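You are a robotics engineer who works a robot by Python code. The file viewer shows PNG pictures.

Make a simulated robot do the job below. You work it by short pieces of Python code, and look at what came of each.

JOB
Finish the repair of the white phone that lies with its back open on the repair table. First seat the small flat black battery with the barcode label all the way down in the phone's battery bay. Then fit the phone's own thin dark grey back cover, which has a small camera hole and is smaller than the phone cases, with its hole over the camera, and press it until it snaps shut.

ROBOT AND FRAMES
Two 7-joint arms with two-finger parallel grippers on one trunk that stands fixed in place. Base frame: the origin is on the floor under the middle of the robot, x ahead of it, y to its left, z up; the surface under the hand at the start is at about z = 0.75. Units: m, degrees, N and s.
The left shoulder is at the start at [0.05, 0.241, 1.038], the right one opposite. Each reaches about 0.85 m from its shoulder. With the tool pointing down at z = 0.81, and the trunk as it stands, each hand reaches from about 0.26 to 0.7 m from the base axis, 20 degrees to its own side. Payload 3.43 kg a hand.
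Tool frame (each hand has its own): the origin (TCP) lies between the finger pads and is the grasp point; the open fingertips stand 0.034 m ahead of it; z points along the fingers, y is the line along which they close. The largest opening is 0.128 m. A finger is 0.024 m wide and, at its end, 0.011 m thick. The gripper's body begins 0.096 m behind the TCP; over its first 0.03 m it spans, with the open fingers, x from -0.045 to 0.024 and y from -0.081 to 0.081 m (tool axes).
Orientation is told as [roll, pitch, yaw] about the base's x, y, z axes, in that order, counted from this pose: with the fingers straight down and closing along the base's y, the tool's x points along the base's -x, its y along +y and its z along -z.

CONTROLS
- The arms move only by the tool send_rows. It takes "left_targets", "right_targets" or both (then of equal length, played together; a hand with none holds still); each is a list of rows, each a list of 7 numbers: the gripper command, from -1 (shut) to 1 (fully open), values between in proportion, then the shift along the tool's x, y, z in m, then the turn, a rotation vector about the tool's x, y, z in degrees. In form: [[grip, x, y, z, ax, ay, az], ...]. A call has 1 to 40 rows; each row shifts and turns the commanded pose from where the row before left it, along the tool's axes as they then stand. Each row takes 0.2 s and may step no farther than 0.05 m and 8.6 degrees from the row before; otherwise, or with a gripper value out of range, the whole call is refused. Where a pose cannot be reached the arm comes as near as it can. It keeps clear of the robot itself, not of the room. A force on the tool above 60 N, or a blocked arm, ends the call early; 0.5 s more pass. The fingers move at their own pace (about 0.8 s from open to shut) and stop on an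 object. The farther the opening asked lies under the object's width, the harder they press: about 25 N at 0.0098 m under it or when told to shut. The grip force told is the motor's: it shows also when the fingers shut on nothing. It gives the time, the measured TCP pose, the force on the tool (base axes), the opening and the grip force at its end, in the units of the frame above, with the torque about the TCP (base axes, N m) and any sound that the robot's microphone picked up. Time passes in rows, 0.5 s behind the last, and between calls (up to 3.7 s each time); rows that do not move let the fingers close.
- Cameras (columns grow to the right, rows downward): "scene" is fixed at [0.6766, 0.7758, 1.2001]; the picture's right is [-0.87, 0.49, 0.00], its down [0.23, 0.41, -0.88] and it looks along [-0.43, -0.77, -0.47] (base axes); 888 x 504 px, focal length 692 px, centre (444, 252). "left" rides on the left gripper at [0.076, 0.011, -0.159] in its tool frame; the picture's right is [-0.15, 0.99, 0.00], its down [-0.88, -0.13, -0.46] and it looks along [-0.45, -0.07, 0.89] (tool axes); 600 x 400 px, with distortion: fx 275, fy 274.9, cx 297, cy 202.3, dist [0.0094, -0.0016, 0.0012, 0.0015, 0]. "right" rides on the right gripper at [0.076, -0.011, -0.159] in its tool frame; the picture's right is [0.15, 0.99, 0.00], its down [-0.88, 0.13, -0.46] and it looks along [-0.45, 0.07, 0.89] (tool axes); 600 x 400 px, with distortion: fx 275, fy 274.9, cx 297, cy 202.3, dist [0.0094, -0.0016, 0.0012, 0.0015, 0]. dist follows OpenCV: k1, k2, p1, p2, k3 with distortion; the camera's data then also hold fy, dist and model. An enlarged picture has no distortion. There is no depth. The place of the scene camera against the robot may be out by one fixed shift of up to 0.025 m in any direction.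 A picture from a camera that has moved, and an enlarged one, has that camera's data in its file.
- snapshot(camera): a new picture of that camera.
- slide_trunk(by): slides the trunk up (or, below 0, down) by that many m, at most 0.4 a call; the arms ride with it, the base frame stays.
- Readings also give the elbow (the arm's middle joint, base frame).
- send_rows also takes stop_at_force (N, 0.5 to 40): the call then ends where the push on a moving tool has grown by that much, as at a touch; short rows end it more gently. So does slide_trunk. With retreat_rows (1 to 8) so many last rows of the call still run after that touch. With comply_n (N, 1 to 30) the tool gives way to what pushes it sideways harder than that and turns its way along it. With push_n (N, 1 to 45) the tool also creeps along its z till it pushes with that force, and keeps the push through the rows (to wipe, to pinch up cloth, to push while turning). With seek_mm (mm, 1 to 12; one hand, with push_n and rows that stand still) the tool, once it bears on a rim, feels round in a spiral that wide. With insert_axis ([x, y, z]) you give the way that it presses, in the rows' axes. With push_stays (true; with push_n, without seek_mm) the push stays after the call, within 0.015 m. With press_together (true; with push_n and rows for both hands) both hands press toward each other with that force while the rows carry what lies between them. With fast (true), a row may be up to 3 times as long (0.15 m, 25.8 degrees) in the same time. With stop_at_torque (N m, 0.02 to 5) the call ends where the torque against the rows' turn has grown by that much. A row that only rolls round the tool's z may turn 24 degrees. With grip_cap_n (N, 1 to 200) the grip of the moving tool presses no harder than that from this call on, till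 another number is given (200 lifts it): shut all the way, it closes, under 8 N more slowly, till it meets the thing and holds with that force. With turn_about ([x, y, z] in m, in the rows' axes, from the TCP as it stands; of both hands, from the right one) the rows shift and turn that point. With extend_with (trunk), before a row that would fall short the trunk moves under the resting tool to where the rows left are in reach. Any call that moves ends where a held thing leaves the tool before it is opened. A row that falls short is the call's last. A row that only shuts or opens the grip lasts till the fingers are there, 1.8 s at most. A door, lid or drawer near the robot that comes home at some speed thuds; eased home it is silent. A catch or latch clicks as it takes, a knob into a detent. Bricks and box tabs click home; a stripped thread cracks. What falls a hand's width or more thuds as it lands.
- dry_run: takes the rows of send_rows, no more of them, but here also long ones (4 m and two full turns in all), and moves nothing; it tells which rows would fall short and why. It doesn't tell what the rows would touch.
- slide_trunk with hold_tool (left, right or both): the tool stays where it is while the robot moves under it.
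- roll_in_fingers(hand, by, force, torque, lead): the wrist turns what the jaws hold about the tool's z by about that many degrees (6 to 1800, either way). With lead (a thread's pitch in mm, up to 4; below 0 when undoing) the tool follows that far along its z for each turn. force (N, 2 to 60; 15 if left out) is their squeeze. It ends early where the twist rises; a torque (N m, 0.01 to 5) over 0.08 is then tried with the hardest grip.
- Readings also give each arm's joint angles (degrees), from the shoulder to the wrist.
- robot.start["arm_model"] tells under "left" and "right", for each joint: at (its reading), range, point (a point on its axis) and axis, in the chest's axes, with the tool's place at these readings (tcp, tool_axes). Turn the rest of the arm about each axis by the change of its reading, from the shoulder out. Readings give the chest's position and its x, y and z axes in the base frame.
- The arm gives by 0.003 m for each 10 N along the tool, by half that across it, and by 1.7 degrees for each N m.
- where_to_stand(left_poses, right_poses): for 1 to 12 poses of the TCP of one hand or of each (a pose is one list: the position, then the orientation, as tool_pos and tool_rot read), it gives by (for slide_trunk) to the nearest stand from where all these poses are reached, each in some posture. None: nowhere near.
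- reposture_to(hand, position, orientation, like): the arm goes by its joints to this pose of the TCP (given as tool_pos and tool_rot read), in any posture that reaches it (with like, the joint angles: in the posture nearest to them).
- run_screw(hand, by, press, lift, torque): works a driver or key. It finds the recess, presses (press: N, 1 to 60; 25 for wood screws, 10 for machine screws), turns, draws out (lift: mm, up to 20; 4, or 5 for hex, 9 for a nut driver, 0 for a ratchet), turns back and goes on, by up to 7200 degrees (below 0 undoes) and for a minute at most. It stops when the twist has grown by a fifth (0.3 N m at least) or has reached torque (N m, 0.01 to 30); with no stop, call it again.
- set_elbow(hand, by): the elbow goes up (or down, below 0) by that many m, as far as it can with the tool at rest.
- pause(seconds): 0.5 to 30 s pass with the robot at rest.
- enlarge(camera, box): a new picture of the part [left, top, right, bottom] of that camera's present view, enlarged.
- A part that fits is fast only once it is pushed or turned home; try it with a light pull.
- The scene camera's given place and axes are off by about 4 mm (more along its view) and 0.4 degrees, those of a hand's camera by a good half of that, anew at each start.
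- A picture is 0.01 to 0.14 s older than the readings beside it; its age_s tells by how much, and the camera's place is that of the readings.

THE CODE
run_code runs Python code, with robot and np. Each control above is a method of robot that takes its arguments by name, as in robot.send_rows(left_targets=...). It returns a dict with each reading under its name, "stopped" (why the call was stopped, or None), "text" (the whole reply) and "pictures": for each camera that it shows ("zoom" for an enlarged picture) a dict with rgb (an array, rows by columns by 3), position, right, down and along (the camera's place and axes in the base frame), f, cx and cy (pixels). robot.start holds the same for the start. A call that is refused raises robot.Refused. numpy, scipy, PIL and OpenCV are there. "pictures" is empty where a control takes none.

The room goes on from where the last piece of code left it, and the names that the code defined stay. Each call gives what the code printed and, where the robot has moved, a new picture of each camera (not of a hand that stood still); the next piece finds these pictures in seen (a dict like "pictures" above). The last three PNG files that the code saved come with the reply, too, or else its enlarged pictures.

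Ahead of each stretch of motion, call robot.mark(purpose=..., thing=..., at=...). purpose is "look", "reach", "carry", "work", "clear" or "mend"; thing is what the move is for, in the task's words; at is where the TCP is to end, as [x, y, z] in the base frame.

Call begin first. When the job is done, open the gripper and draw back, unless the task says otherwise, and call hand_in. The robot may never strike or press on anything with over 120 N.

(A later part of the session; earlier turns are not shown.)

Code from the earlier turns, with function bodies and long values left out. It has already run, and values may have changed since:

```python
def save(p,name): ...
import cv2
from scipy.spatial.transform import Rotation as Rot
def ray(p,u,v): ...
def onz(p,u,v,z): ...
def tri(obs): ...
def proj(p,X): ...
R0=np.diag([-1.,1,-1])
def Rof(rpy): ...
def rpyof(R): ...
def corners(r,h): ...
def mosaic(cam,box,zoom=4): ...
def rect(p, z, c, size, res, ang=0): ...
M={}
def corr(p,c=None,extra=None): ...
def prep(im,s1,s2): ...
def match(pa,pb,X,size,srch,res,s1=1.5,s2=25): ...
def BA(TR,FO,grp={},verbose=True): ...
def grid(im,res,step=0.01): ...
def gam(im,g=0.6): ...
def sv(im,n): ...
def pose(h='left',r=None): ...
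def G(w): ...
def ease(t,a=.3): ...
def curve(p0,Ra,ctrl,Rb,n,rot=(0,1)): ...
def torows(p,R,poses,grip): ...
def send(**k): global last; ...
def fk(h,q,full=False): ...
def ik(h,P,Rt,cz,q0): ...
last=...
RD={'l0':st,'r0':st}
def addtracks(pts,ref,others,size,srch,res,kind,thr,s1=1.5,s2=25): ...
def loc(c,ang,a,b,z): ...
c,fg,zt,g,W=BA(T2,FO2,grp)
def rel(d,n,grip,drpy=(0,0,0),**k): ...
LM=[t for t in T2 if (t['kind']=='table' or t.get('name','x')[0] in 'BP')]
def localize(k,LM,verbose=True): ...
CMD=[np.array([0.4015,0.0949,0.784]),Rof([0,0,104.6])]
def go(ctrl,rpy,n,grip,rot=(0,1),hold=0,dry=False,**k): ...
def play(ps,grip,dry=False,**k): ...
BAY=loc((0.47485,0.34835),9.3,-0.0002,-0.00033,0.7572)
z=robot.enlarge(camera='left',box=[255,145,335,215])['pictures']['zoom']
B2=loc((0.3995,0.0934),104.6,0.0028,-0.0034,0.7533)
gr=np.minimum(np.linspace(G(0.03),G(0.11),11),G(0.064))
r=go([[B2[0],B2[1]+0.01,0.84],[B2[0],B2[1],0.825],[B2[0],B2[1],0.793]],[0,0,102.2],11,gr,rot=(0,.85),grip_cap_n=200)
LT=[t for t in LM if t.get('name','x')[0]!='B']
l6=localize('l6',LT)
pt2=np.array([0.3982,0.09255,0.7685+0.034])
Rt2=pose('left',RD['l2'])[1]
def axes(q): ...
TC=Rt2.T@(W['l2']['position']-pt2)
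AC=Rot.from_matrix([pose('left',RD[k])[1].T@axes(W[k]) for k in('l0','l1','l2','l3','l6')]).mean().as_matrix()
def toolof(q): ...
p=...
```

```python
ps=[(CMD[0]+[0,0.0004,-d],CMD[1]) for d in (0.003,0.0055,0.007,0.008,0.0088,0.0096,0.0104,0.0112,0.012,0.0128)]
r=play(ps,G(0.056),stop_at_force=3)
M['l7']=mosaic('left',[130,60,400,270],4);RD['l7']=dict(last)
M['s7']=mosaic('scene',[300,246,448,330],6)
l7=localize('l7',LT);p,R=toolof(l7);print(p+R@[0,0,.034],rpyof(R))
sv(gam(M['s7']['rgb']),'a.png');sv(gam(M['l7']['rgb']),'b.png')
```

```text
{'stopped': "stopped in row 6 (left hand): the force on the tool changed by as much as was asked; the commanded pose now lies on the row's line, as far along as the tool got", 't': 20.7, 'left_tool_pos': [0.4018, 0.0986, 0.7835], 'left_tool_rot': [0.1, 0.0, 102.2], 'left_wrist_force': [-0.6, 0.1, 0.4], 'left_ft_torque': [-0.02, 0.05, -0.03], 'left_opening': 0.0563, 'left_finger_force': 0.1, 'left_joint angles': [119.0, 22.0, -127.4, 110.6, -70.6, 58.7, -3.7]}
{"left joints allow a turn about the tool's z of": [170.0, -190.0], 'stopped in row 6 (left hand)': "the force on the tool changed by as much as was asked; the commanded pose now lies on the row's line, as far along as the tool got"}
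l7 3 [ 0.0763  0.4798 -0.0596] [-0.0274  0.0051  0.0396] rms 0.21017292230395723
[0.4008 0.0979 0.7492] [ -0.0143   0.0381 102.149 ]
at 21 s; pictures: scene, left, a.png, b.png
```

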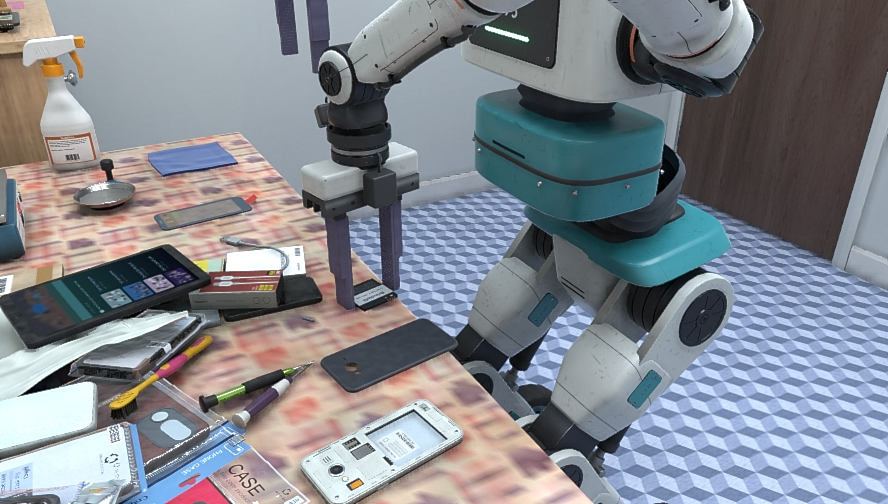

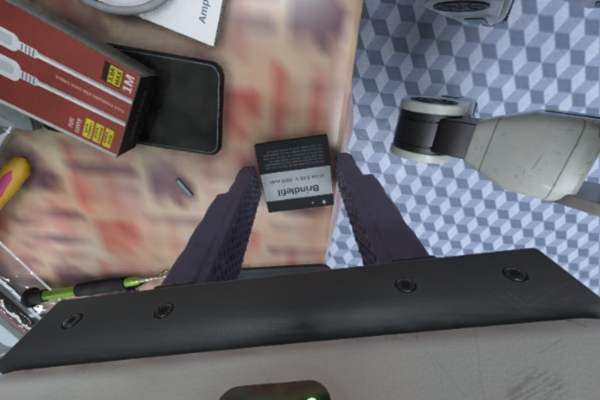

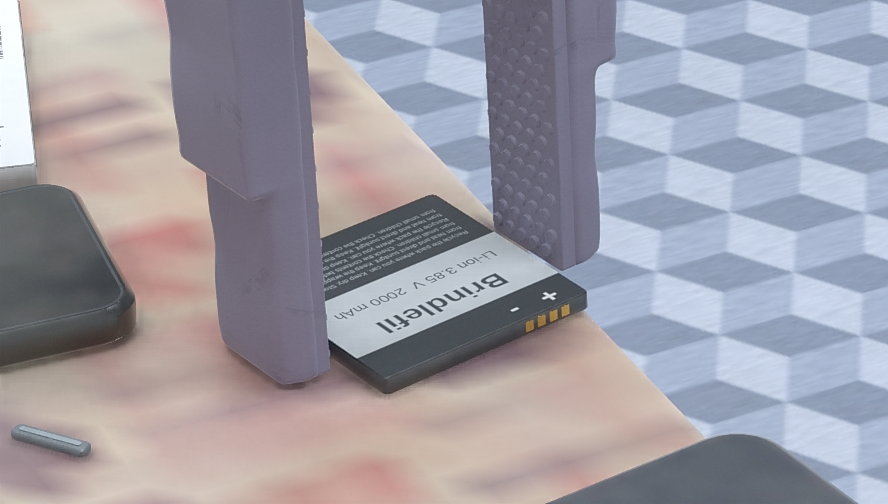

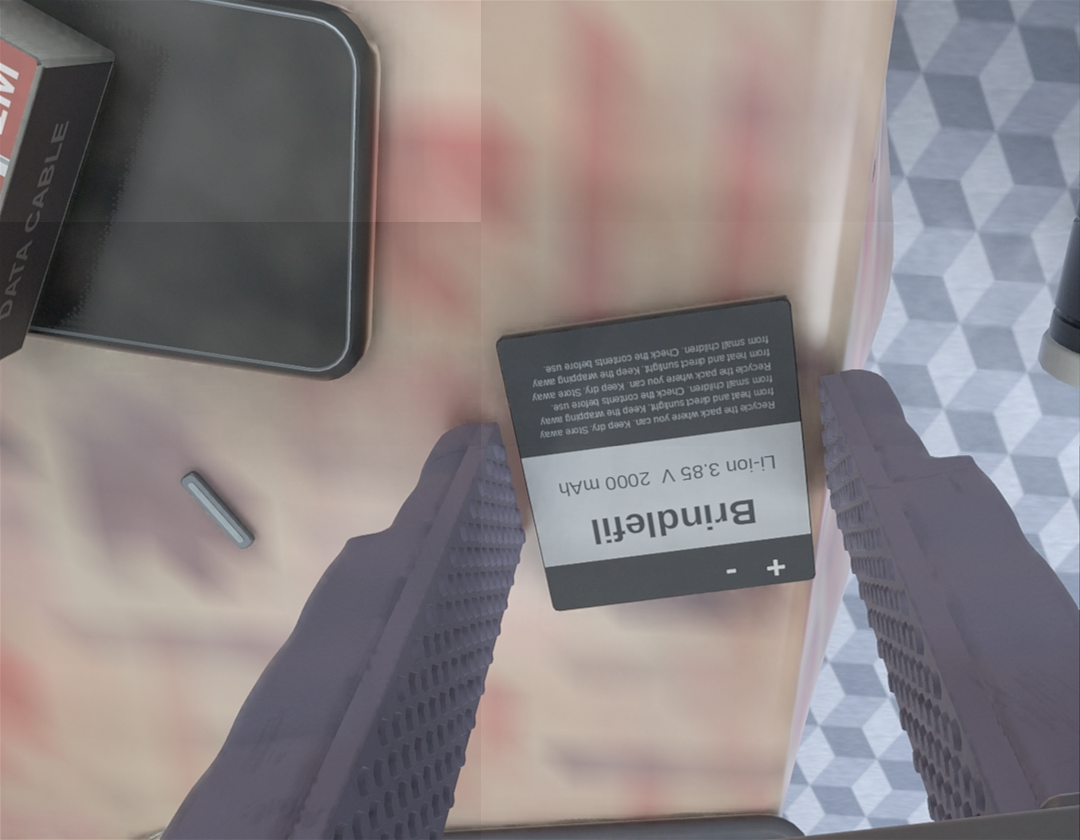

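```python
def intool(m):
    # camera in a frame fixed to the tool: x forward, y left, z up, origin between the fingertips
    q=dict(m);q['position']=R0@(TC-[0,0,.034]);q['right'],q['down'],q['along']=(R0@AC).T;return q
BRES=0.000125
BC0=loc((0.3995,0.0934),104.6,-0.0002,-0.00015,0.7533)
BT=cv2.cvtColor(rect(W['l2'],0.7533,BC0[:2],(0.051,0.046),BRES,104.6)[0],cv2.COLOR_RGB2GRAY).astype(np.float32)
def planefit(T,res,qs,x0,free=(0,1,2,3,4,5),mask=None,sigs=(10,4,1.5),step=2):
    n,m=T.shape;I,J=np.mgrid[0:n,0:m];L=np.stack([(n/2-I)*res,(m/2-J)*res,0*I],-1).reshape(-1,3)
    x=np.array(x0,float);free=list(free);gs=[cv2.cvtColor(q['rgb'],cv2.COLOR_RGB2GRAY).astype(np.float32) for q in qs]
    mk=(np.ones(T.shape,bool) if mask is None else mask)[::step,::step]
    def nm(a,s):
        a=(cv2.GaussianBlur(a,(0,0),s)-cv2.GaussianBlur(a,(0,0),4*s+4))[::step,::step][mk];return (a-a.mean())/a.std()
    sc=np.array([1e-3]*3+[1]*3)
    for s in sigs:
        Tn=nm(T,s)
        def f(y):
            X=L@Rot.from_euler('xyz',y[3:],degrees=True).as_matrix().T+y[:3];o=[]
            for q,gm in zip(qs,gs):
                uv=proj(q,X).reshape(n,m,2).astype(np.float32);o.append(nm(cv2.remap(gm,uv[...,0],uv[...,1],cv2.INTER_LINEAR),s)-Tn)
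            return np.concatenate(o)
        for it in range(8):
            r0=f(x);Jm=np.stack([(f(x+np.eye(6)[i]*sc*.05)-f(x-np.eye(6)[i]*sc*.05))/.1 for i in free],1)
            w=1/np.sqrt(1+r0**2/.5)
            d=np.linalg.lstsq(Jm*w[:,None],-r0*w,rcond=None)[0];x[free]+=d*sc[free]
            if np.abs(d).max()<.01:break
    return x,1-np.mean(f(x)**2)/2
def batpose(k,x0=(0,0,.004,0,0,0)):
    x,c=planefit(BT,BRES,[intool(M[k])],x0,free=(0,1,5),sigs=(16,8));x,c=planefit(BT,BRES,[intool(M[k])],x,sigs=(4,1.5));print(k,(x[:3]*1e3).round(2),x[3:].round(2),round(c,3));return x
for k,z in(('l2',-.015),('l3',.004),('l4',.004),('l6',-.004),('l7',.004)): batpose(k,(0,0,z,0,0,0))
```

```text
l2 [ -0.13  -2.03 -15.3 ] [-0.17  0.2   0.13] 0.999
l3 [-1.21  1.6   3.98] [-0.16  0.43  0.13] 0.995
l4 [-1.05 -0.3   4.24] [-0.09  0.35  0.11] 0.994
l6 [ 0.65 -0.33 -3.9 ] [-0.01  0.27 -0.21] 0.992
l7 [-0.94 -0.84  4.35] [-0.    0.23 -0.23] 0.995
at 21 s; pictures: none, as the robot has not moved
```

```python
def shot(k,box=(235,120,385,219)):
    z=robot.enlarge(camera='left',box=list(box))['pictures']['zoom'];z['cam']='left';M[k]=z;RD[k]=dict(last);return z
gb=G(0.0468)
r=go([CMD[0]+[0.0005,0,-0.0003]],None,1,gb,hold=3)
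shot('l8');batpose('l8')
r=go([CMD[0]+[0,0,0.0033]],None,2,gb,hold=2)
shot('l9');batpose('l9')
M['s9']=mosaic('scene',[300,246,448,330],6)
sv(gam(M['s9']['rgb']),'a.png');sv(np.hstack([gam(M['l8']['rgb']),gam(M['l9']['rgb'])]),'b.png')
```

```text
{'stopped': None, 't': 21.9, 'left_tool_pos': [0.4033, 0.0977, 0.7838], 'left_tool_rot': [0.1, 0.1, 102.2], 'left_wrist_force': [0.5, -0.2, 2.8], 'left_ft_torque': [-0.01, 0.03, -0.02], 'left_opening': 0.05, 'left_finger_force': 6.6, 'left_joint angles': [118.9, 22.0, -127.4, 110.5, -70.6, 58.7, -3.8]}
{'left_mean force': [-0.61, 0.27, 2.63], 'right_mean force': [0.31, -0.33, -0.15], "left joints allow a turn about the tool's z of": [170.0, -190.0]}
l8 [-1.04 -0.29  4.4 ] [-0.07  0.06 -0.02] 0.995
{'stopped': None, 't': 22.8, 'left_tool_pos': [0.4014, 0.0979, 0.7865], 'left_tool_rot': [0.1, 0.0, 102.2], 'left_wrist_force': [-0.8, -0.4, -1.5], 'left_ft_torque': [0.04, -0.02, 0.0], 'left_opening': 0.05, 'left_finger_force': 6.2, 'left_joint angles': [119.1, 22.0, -127.2, 110.5, -70.4, 59.0, -3.8]}
{'left_mean force': [-0.3, -0.15, -0.51], 'right_mean force': [0.16, -0.43, -0.09], "left joints allow a turn about the tool's z of": [170.0, -190.0]}
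l9 [-1.04 -0.29  4.4 ] [-0.07  0.06 -0.02] 0.995
at 23 s; pictures: scene, left, a.png, b.png
```

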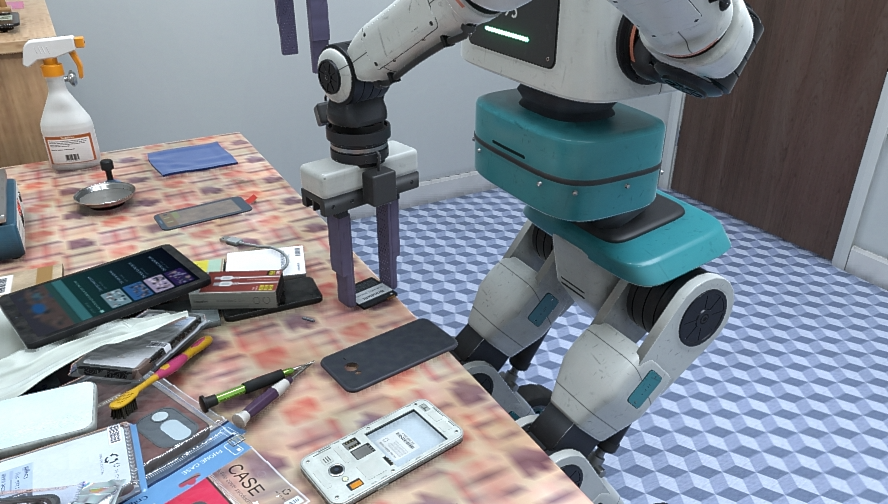

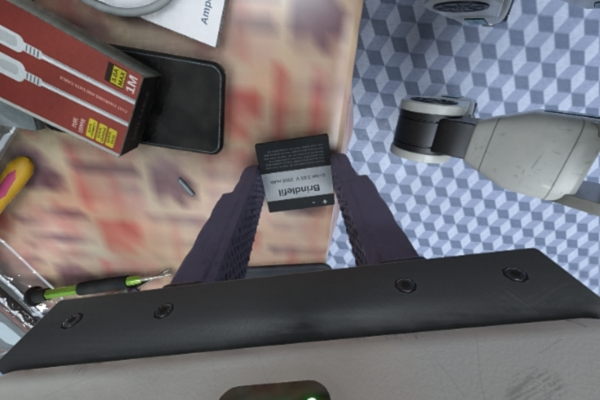

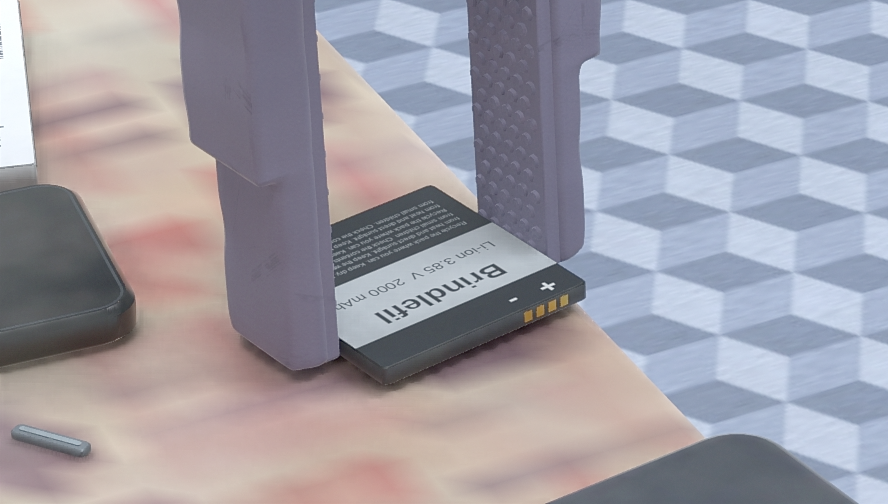

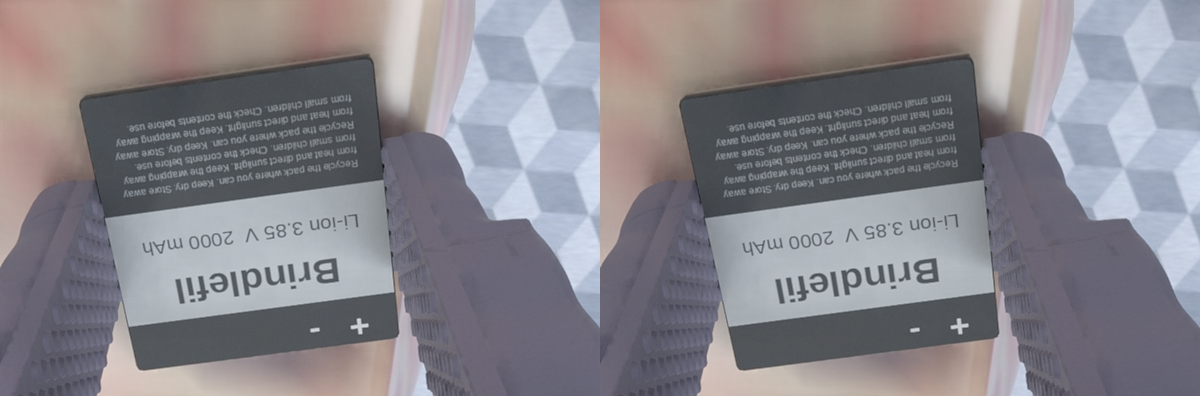

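```python
TB=loc(BAY,9.3,0.00104,0.00029,0.797)
robot.mark(purpose='carry',thing='small flat black battery',at=[float(TB[0]),float(TB[1]),0.792])
p=CMD[0]
r=go([p+[0.004,0,0.032],[TB[0],TB[1]-0.03,0.815],[TB[0],TB[1],0.812],TB],[0,0,9.3],22,gb,rot=(.05,.9),dry=True)
M['l10']=mosaic('left',[130,60,470,275],5);RD['l10']=dict(last)
M['s10']=mosaic('scene',[290,370,490,504],6)
shot('l10z');batpose('l10z')
sv(gam(M['s10']['rgb'],.8),'a.png');sv(gam(M['l10']['rgb'],.8),'b.png')
```

```text
every row is in reach
{'stopped': None, 't': 27.4, 'left_tool_pos': [0.4754, 0.347, 0.7985], 'left_tool_rot': [0.1, -0.5, 9.3], 'left_wrist_force': [0.0, 0.1, -0.4], 'left_ft_torque': [0.01, 0.01, 0.03], 'left_opening': 0.05, 'left_finger_force': 6.3, 'left_joint angles': [113.1, 57.3, -122.5, 96.2, -79.3, 76.1, -136.5]}
{"left joints allow a turn about the tool's z of": [30.0, -310.0]}
l10z [-1.01 -0.29  4.38] [-0.08 -0.01 -0.02] 0.993
at 27 s; pictures: scene, left, a.png, b.png
```

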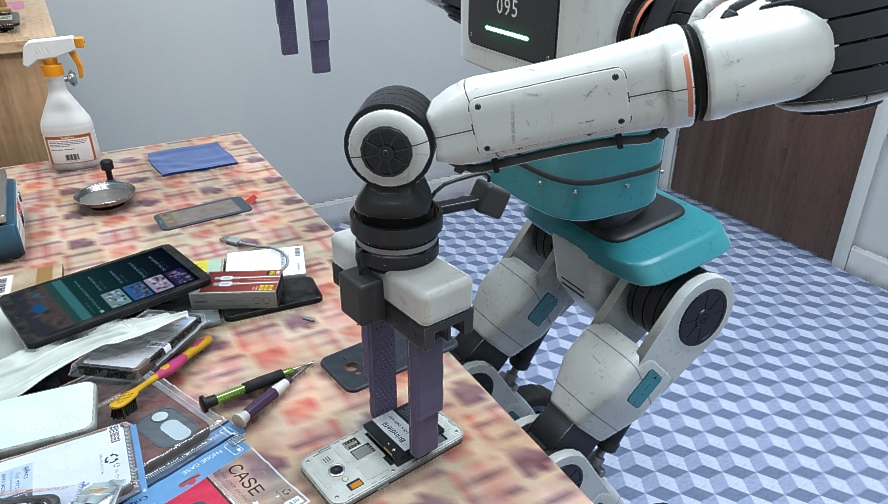

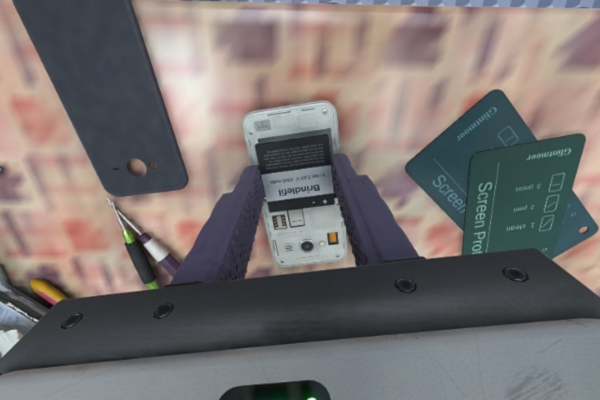

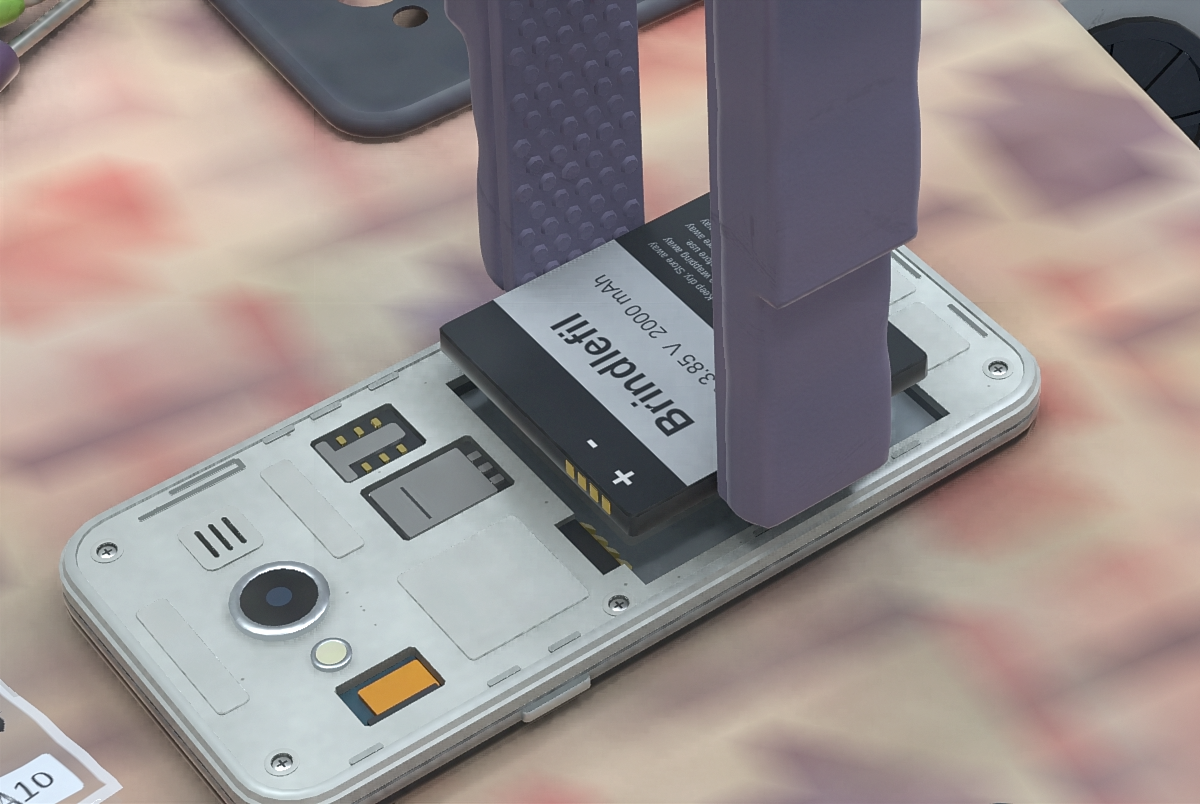

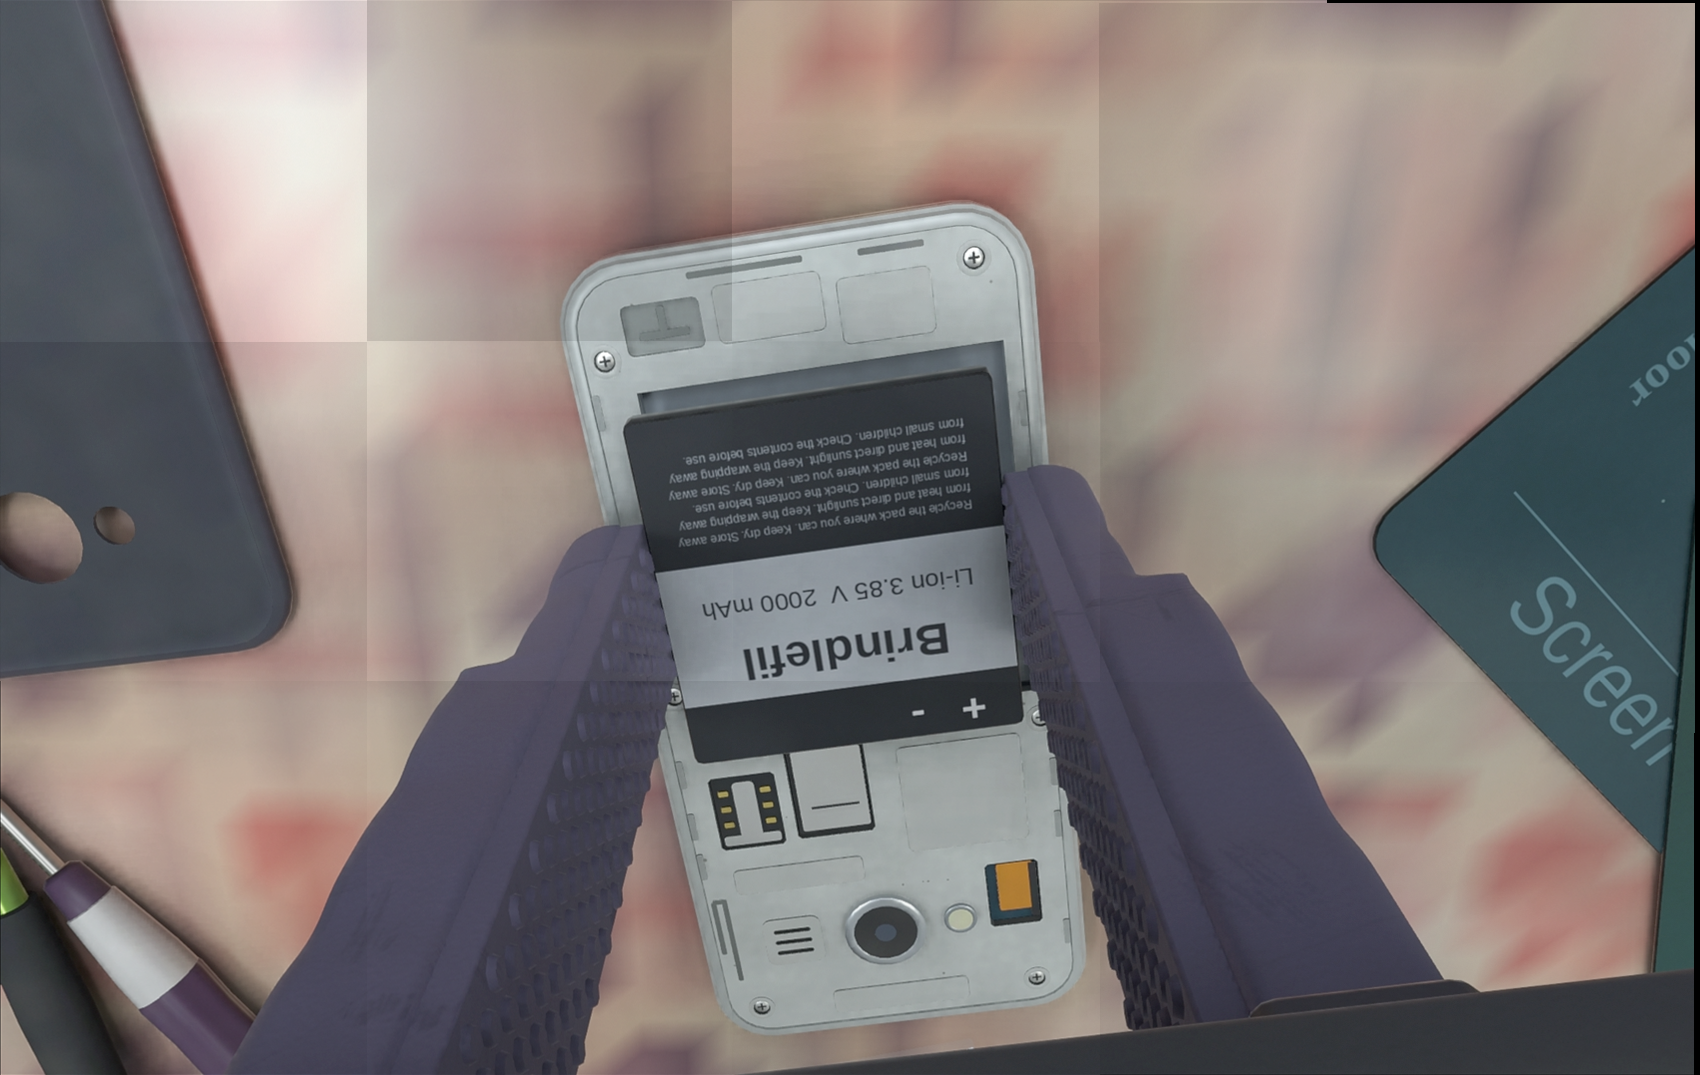

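```python
PRES=0.0002
PC=loc(BAY,9.3,0.0235,0,0.7572)   # template centre
pim,PX=rect(corr(M['s0']),0.7572,PC[:2],(0.132,0.06),PRES,9.3)
PT=cv2.cvtColor(pim,cv2.COLOR_RGB2GRAY).astype(np.float32)
n,m=PT.shape;I,J=np.mgrid[0:n,0:m];pa=(n/2-I)*PRES;pb=(m/2-J)*PRES
PM=((pa>0.016)|(pa<-0.0495))&(np.hypot(pa-.046,pb+.002)>.011)&(np.hypot(pa-.046,pb-.01)>.005)&(np.abs(pb)<.028)&(np.abs(pa)+np.abs(pb)<.089)
def phonepose(k,x0,mask=PM):
    x,c=planefit(PT,PRES,[intool(M[k])],x0,free=(0,1,5),mask=mask,sigs=(12,6));x,c=planefit(PT,PRES,[intool(M[k])],x,mask=mask,sigs=(4,1.5));print('phone',k,(x[:3]*1e3).round(2),x[3:].round(2),round(c,3));return x
def Hm(x):
    H=np.eye(4);H[:3,:3]=Rot.from_euler('xyz',x[3:],degrees=True).as_matrix();H[:3,3]=x[:3];return H
def xm(H): return np.concatenate([H[:3,3]*1e3,Rot.from_matrix(H[:3,:3]).as_euler('xyz',degrees=True)]).round(2)
xp=phonepose('l10',(0.023,0.001,-.006,0,0,0));xb=batpose('l10')
Hb=np.linalg.inv(Hm(xp)@Hm([-.0235,0,0,0,0,0]))@Hm(xb);print('battery top in bay frame',xm(Hb))
HBAY=Hm([*BAY,0,0,9.3])
n,m=BT.shape;I,J=np.mgrid[0:n,0:m];ba=(n/2-I)*BRES;bb=(m/2-J)*BRES
BMs=ba>-0.0+0.55*bb
x0=xm(HBAY@Hb);x0[:3]/=1e3
x,c=planefit(BT,BRES,[corr(M['s10'])],x0,free=(0,1,5),mask=BMs,sigs=(6,3,1.5));print('scene',xm(np.linalg.inv(HBAY)@Hm(x)),c)
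def inframe(q,H):
    Hi=np.linalg.inv(H);o=dict(q);o['position']=Hi[:3,:3]@q['position']+Hi[:3,3]
    for a in('right','down','along'):o[a]=Hi[:3,:3]@q[a]
    return o
lq=inframe(intool(M['l10']),Hm(xp))
sv(np.hstack([grid(rect(corr(M['s0']),0.7572,PC[:2],(0.15,0.08),.00015,9.3)[0],.00015),grid(rect(lq,0,(0,0),(0.15,0.08),.00015,0)[0],.00015)]),'a.png')
```

```text
phone l10 [21.56  1.65 -6.33] [-1.07 -0.55 -0.08] 0.81
l10 [-1.02 -0.28  4.46] [-0.05  0.16 -0.03] 0.993
battery top in bay frame [ 1.03 -2.17 10.96  1.03  0.71  0.06]
scene [ 1.29 -1.45 10.96  1.03  0.71 -0.16] 0.95215213
at 27 s; pictures: a.png
```

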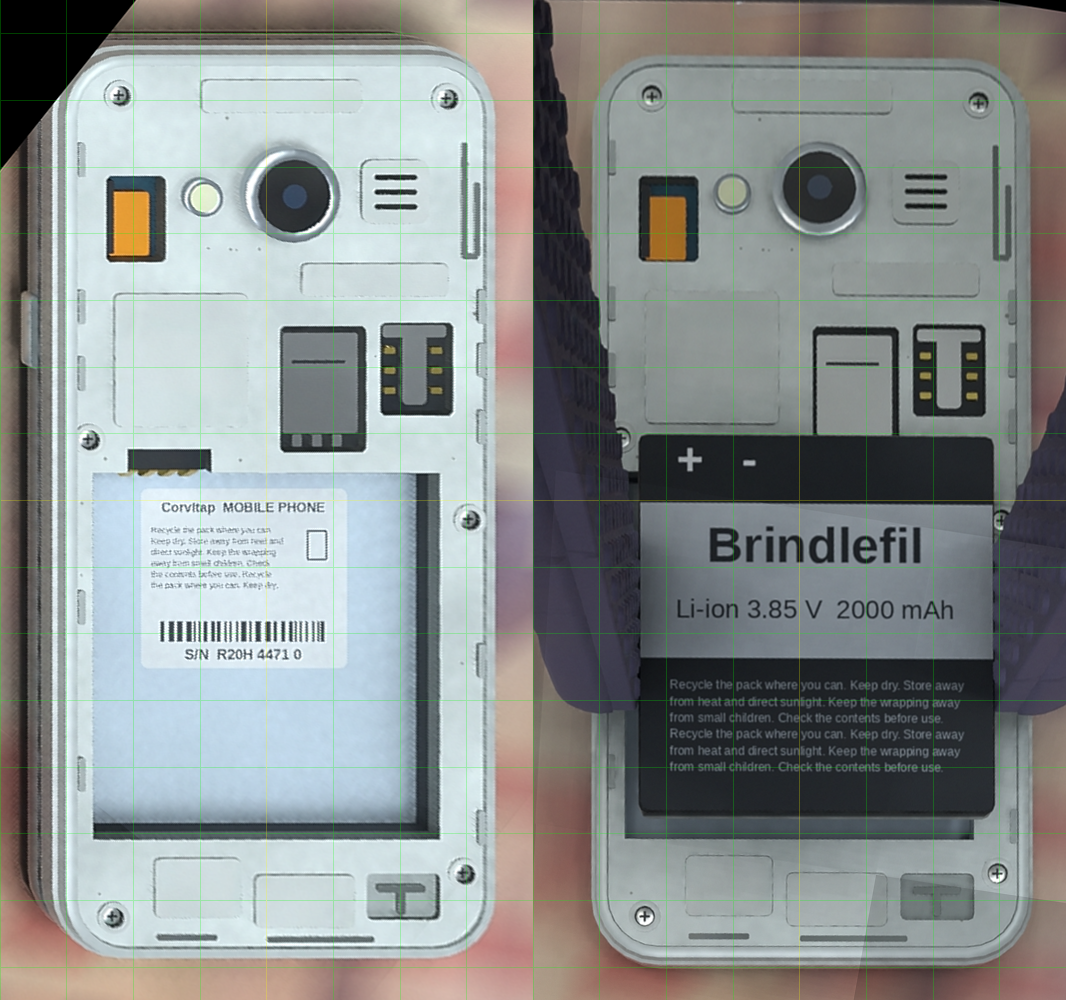

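```python
def tilt_in_tool(k,yaw):
    Rt=Rot.from_matrix([pose('left',RD[k])[1],axes(corr(M[k]))@AC.T]).mean().as_matrix()@R0
    return Rot.from_matrix(Rt.T@Rot.from_euler('z',yaw,degrees=True).as_matrix()).as_euler('xyz',degrees=True)
def phonepose(k,p0,T=None,mask=PM):
    T=PT if T is None else T
    x,c=planefit(T,PRES,[intool(M[k])],[*p0,*tilt_in_tool(k,9.3)],free=(0,1,5),mask=mask,sigs=(12,6));x,c=planefit(T,PRES,[intool(M[k])],x,free=(0,1,2,5),mask=mask,sigs=(4,1.5));print('phone',k,(x[:3]*1e3).round(2),x[3:].round(2),round(c,3));return x
xp=phonepose('l10',xp[:3])
Hb=np.linalg.inv(Hm(xp)@Hm([-.0235,0,0,0,0,0]))@Hm(xb);print('battery top in bay frame',xm(Hb))
x0=xm(HBAY@Hb);x0[:3]/=1e3
x,c=planefit(BT,BRES,[corr(M['s10'])],x0,free=(0,1,5),mask=BMs,sigs=(6,3,1.5));print('scene',xm(np.linalg.inv(HBAY)@Hm(x)),c)
lq=inframe(intool(M['l10']),Hm(xp)@Hm([-.0235,0,0,0,0,0]));sq=inframe(corr(M['s10']),HBAY)
print(onz(lq,638,393,0),onz(lq,1003,340,0))
print(onz(sq,445,386,0),onz(sq,950,413,0),onz(sq,646,585,0),onz(sq,742,232,0))
for a,b in(((973,257),(997,368)),((762,1006),(106,551)),((1037,976),(282,762)),((1003,340),(950,413)),((885,932),(278,596)),((973,708),(622,476)),((918,713),(592,443))): print(tri([(lq,*a),(sq,*b)]))
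x0=xm(Hb);x0[:3]/=1e3
x,c=planefit(BT,BRES,[lq,sq],x0,free=(0,1,2,5),mask=BMs,sigs=(6,3,1.5));print('joint',xm(Hm(x)),c)
```

```text
phone l10 [21.17  1.66 -5.13] [-0.13  0.41 -0.1 ] 0.779
battery top in bay frame [ 1.25 -2.    9.43  0.08 -0.24  0.07]
scene [ 0.5  -2.75  9.43  0.08 -0.24  0.11] 0.9947996
[-0.0273 -0.0256  0.    ] [-0.0273  0.0261 -0.    ]
[ 0.0279 -0.0254  0.    ] [-0.0274  0.0261  0.    ] [0.0276 0.0263 0.    ] [-0.0272 -0.0257  0.    ]
(array([-0.039,  0.023, -0.   ]), array([0., 0.]))
(array([ 0.0838, -0.0269, -0.0001]), array([0.0002, 0.0002]))
(array([ 0.0841,  0.0222, -0.0001]), array([0.0001, 0.0001]))
(array([-0.0274,  0.0261,  0.    ]), array([0.0001, 0.0001]))
(array([ 0.0697, -0.0029,  0.0013]), array([0.0001, 0.0001]))
(array([0.0239, 0.0159, 0.0104]), array([0.0001, 0.0001]))
(array([0.0235, 0.0077, 0.0104]), array([0., 0.]))
joint [ 0.93 -2.   10.19  0.08 -0.24  0.12] 0.98381746
at 27 s; pictures: none, as the robot has not moved
```

```python
Ez=Rot.from_euler('z',9.3,degrees=True).as_matrix()
def measure_bat(k,guess):
    M['l'+k]=mosaic('left',[230,80,360,275],5);RD['l'+k]=dict(last)
    M['s'+k]=mosaic('scene',[290,370,490,504],6)
    xb=batpose('l'+k)
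    xp=phonepose('l'+k,np.array([.0235-.001,-.0003,.0044])-np.array(guess))
    Hbay=Hm(xp)@Hm([-.0235,0,0,0,0,0]);x0=xm(np.linalg.inv(Hbay)@Hm(xb));print('hand',x0);x0[:3]/=1e3
    lq=inframe(intool(M['l'+k]),Hbay);sq=inframe(corr(M['s'+k]),HBAY)
    x,c=planefit(BT,BRES,[lq,sq],x0,free=(0,1,2,5),mask=BMs,sigs=(8,4,1.5));print('joint',xm(Hm(x)),c)
    sv(gam(M['s'+k]['rgb'],.8),'a.png');sv(gam(M['l'+k]['rgb'],.8),'b.png')
    return x
r=go([CMD[0]+Ez@[-0.0007,0.0013,-0.0033]],None,3,gb,stop_at_force=3)
x=measure_bat('11',(0,0,.0065))
```

```text
{'stopped': None, 't': 28.3, 'left_tool_pos': [0.4751, 0.3485, 0.7951], 'left_tool_rot': [0.1, -0.5, 9.3], 'left_wrist_force': [-0.5, 0.4, -0.4], 'left_ft_torque': [-0.02, 0.0, 0.04], 'left_opening': 0.05, 'left_finger_force': 6.5, 'left_joint angles': [112.7, 57.5, -122.6, 96.3, -79.6, 75.7, -136.5]}
{"left joints allow a turn about the tool's z of": [30.0, -310.0]}
l11 [-1.03 -0.28  4.45] [-0.05  0.19 -0.03] 0.993
phone l11 [21.78  0.41 -1.33] [-0.11  0.37 -0.1 ] 0.794
hand [ 0.66 -0.75  5.63  0.07 -0.18  0.08]
joint [ 0.36 -0.72  6.31  0.07 -0.18  0.12] 0.98936373
at 28 s; pictures: scene, left, a.png, b.png
```

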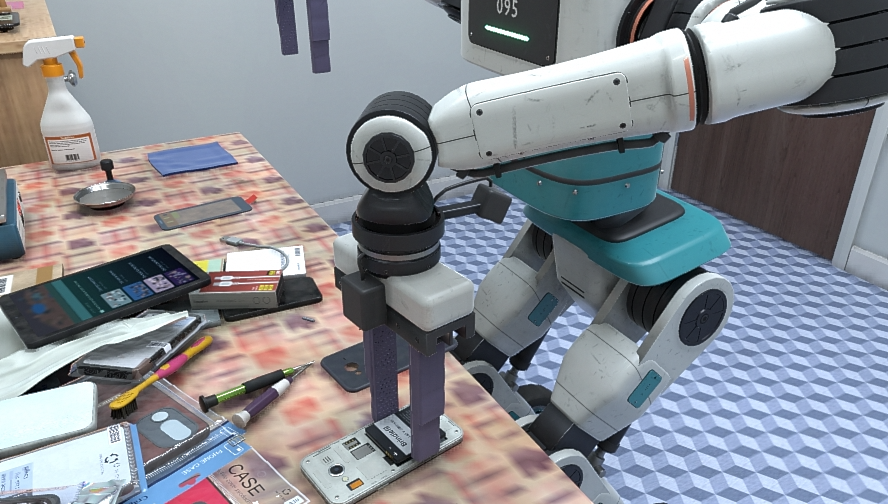

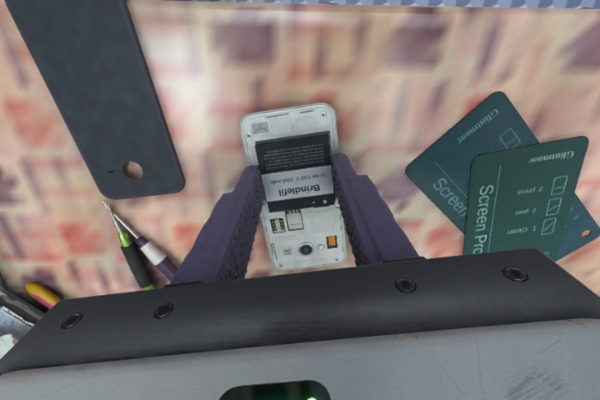

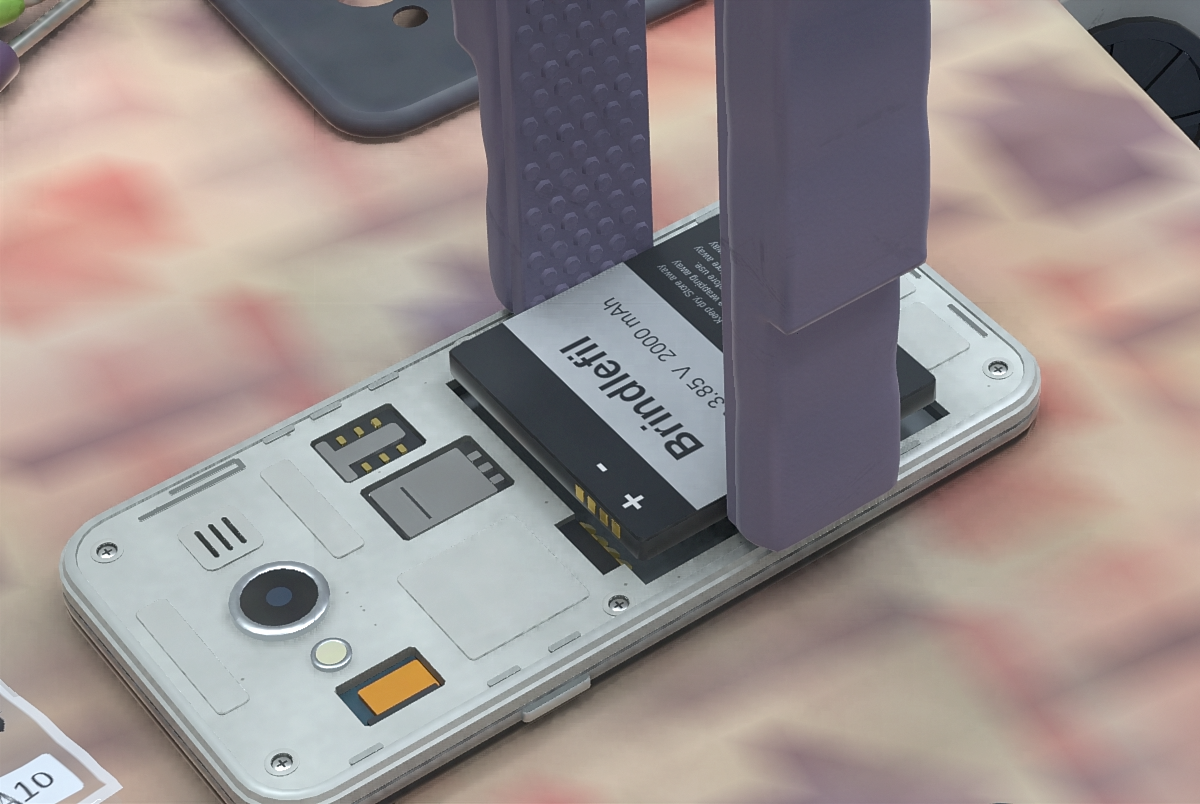

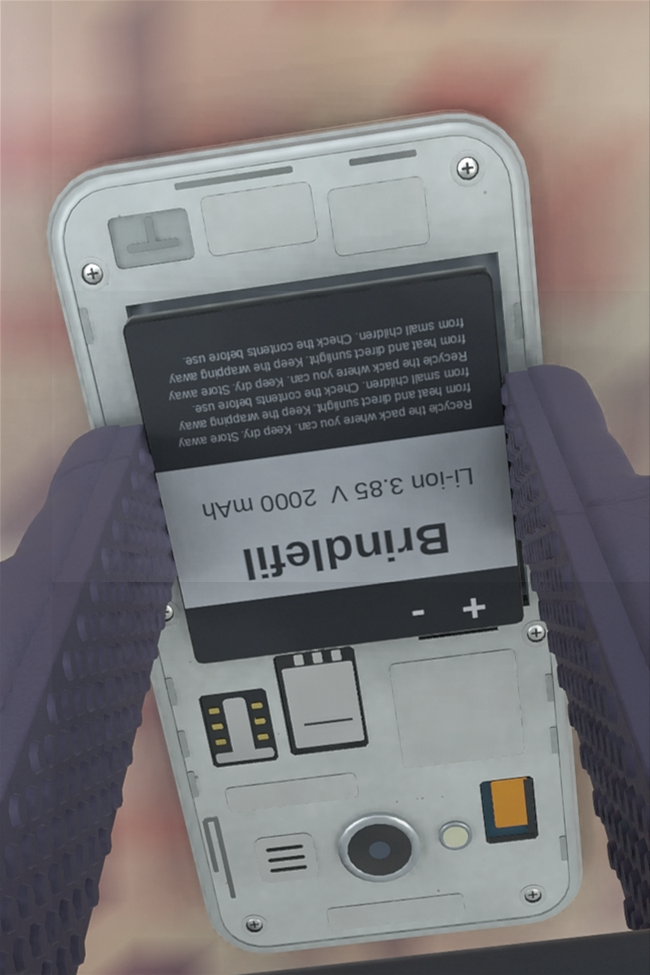

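```python
r=go([CMD[0]+Ez@[-0.00035,0.0010,-0.0014]],None,2,gb,stop_at_force=3)
x=measure_bat('12',(0,0.0003,.0045))
```

```text
{'stopped': None, 't': 29.0, 'left_tool_pos': [0.4735, 0.3488, 0.7932], 'left_tool_rot': [0.1, -0.5, 9.3], 'left_wrist_force': [-0.4, 1.0, -0.6], 'left_ft_torque': [0.0, 0.0, -0.03], 'left_opening': 0.05, 'left_finger_force': 7.0, 'left_joint angles': [112.7, 57.9, -122.7, 96.7, -79.9, 75.6, -136.4]}
{"left joints allow a turn about the tool's z of": [30.0, -310.0]}
l12 [-1.02 -0.28  4.43] [-0.06  0.16 -0.03] 0.992
phone l12 [23.3  -0.76  0.16] [-0.09  0.39 -0.06] 0.783
hand [-0.85  0.44  4.1   0.03 -0.24  0.03]
joint [-1.22  0.45  4.96  0.03 -0.24  0.11] 0.9836495
at 29 s; pictures: scene, a.png, b.png
```

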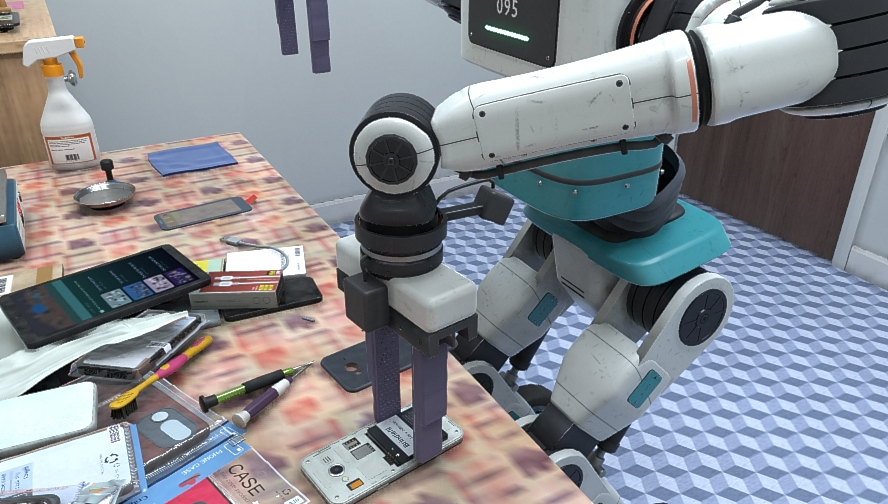

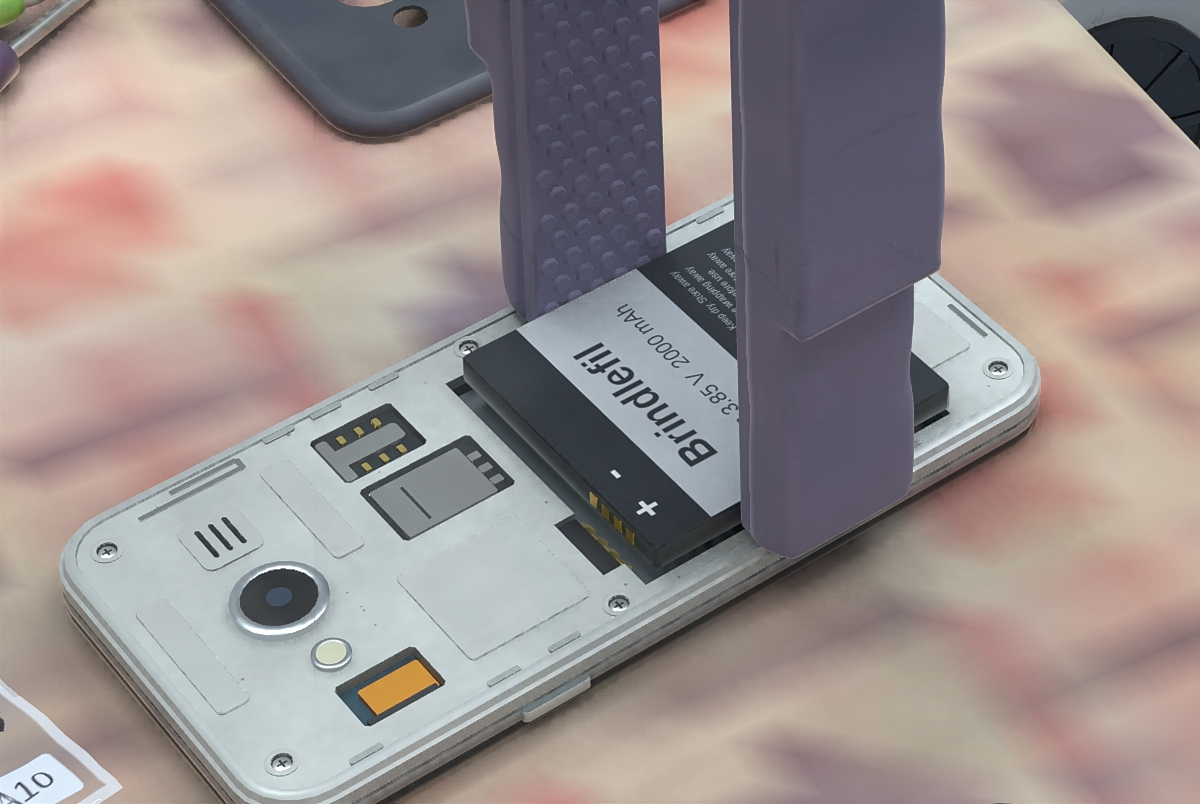

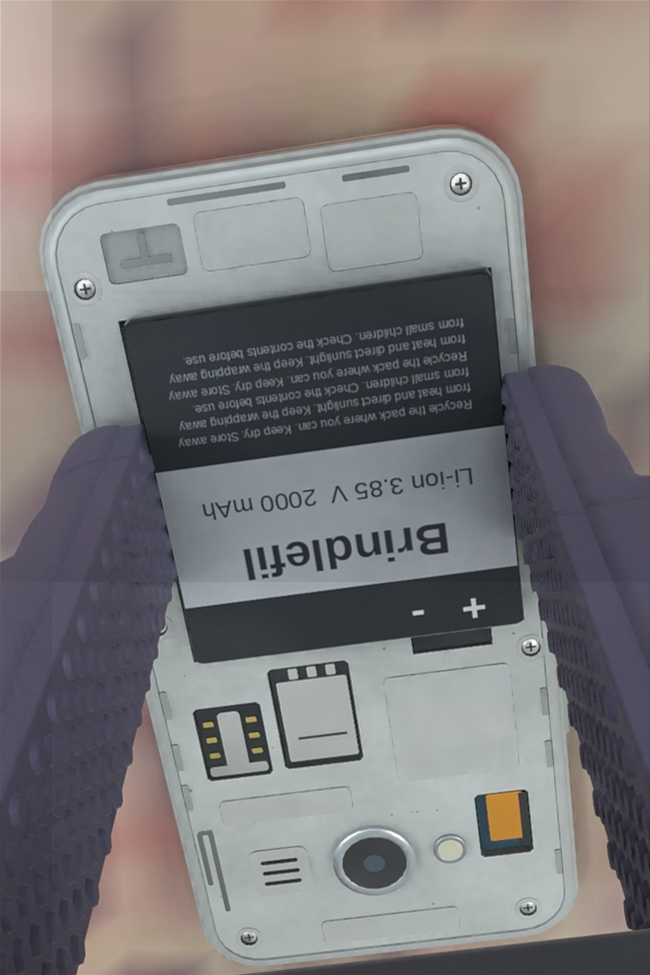

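```python
r=go([CMD[0]+Ez@[0.0009,0.0,-0.0002]],None,1,gb,stop_at_force=3)
x=measure_bat('13',(0,0.0003,.0045))
```

```text
{'stopped': None, 't': 29.6, 'left_tool_pos': [0.4744, 0.3493, 0.7934], 'left_tool_rot': [0.1, -0.5, 9.3], 'left_wrist_force': [0.5, -0.8, 0.0], 'left_ft_torque': [0.03, -0.03, 0.0], 'left_opening': 0.05, 'left_finger_force': 6.8, 'left_joint angles': [112.6, 57.8, -122.6, 96.3, -79.7, 75.7, -136.7]}
{"left joints allow a turn about the tool's z of": [30.0, -310.0]}
l13 [-1.03 -0.28  4.44] [-0.05  0.18 -0.03] 0.993
phone l13 [21.95 -1.06 -0.6 ] [-0.11  0.38 -0.11] 0.794
hand [ 0.49  0.72  4.9   0.06 -0.19  0.08]
joint [ 0.18  0.75  5.57  0.06 -0.19  0.12] 0.9903295
at 30 s; pictures: scene, a.png, b.png
```

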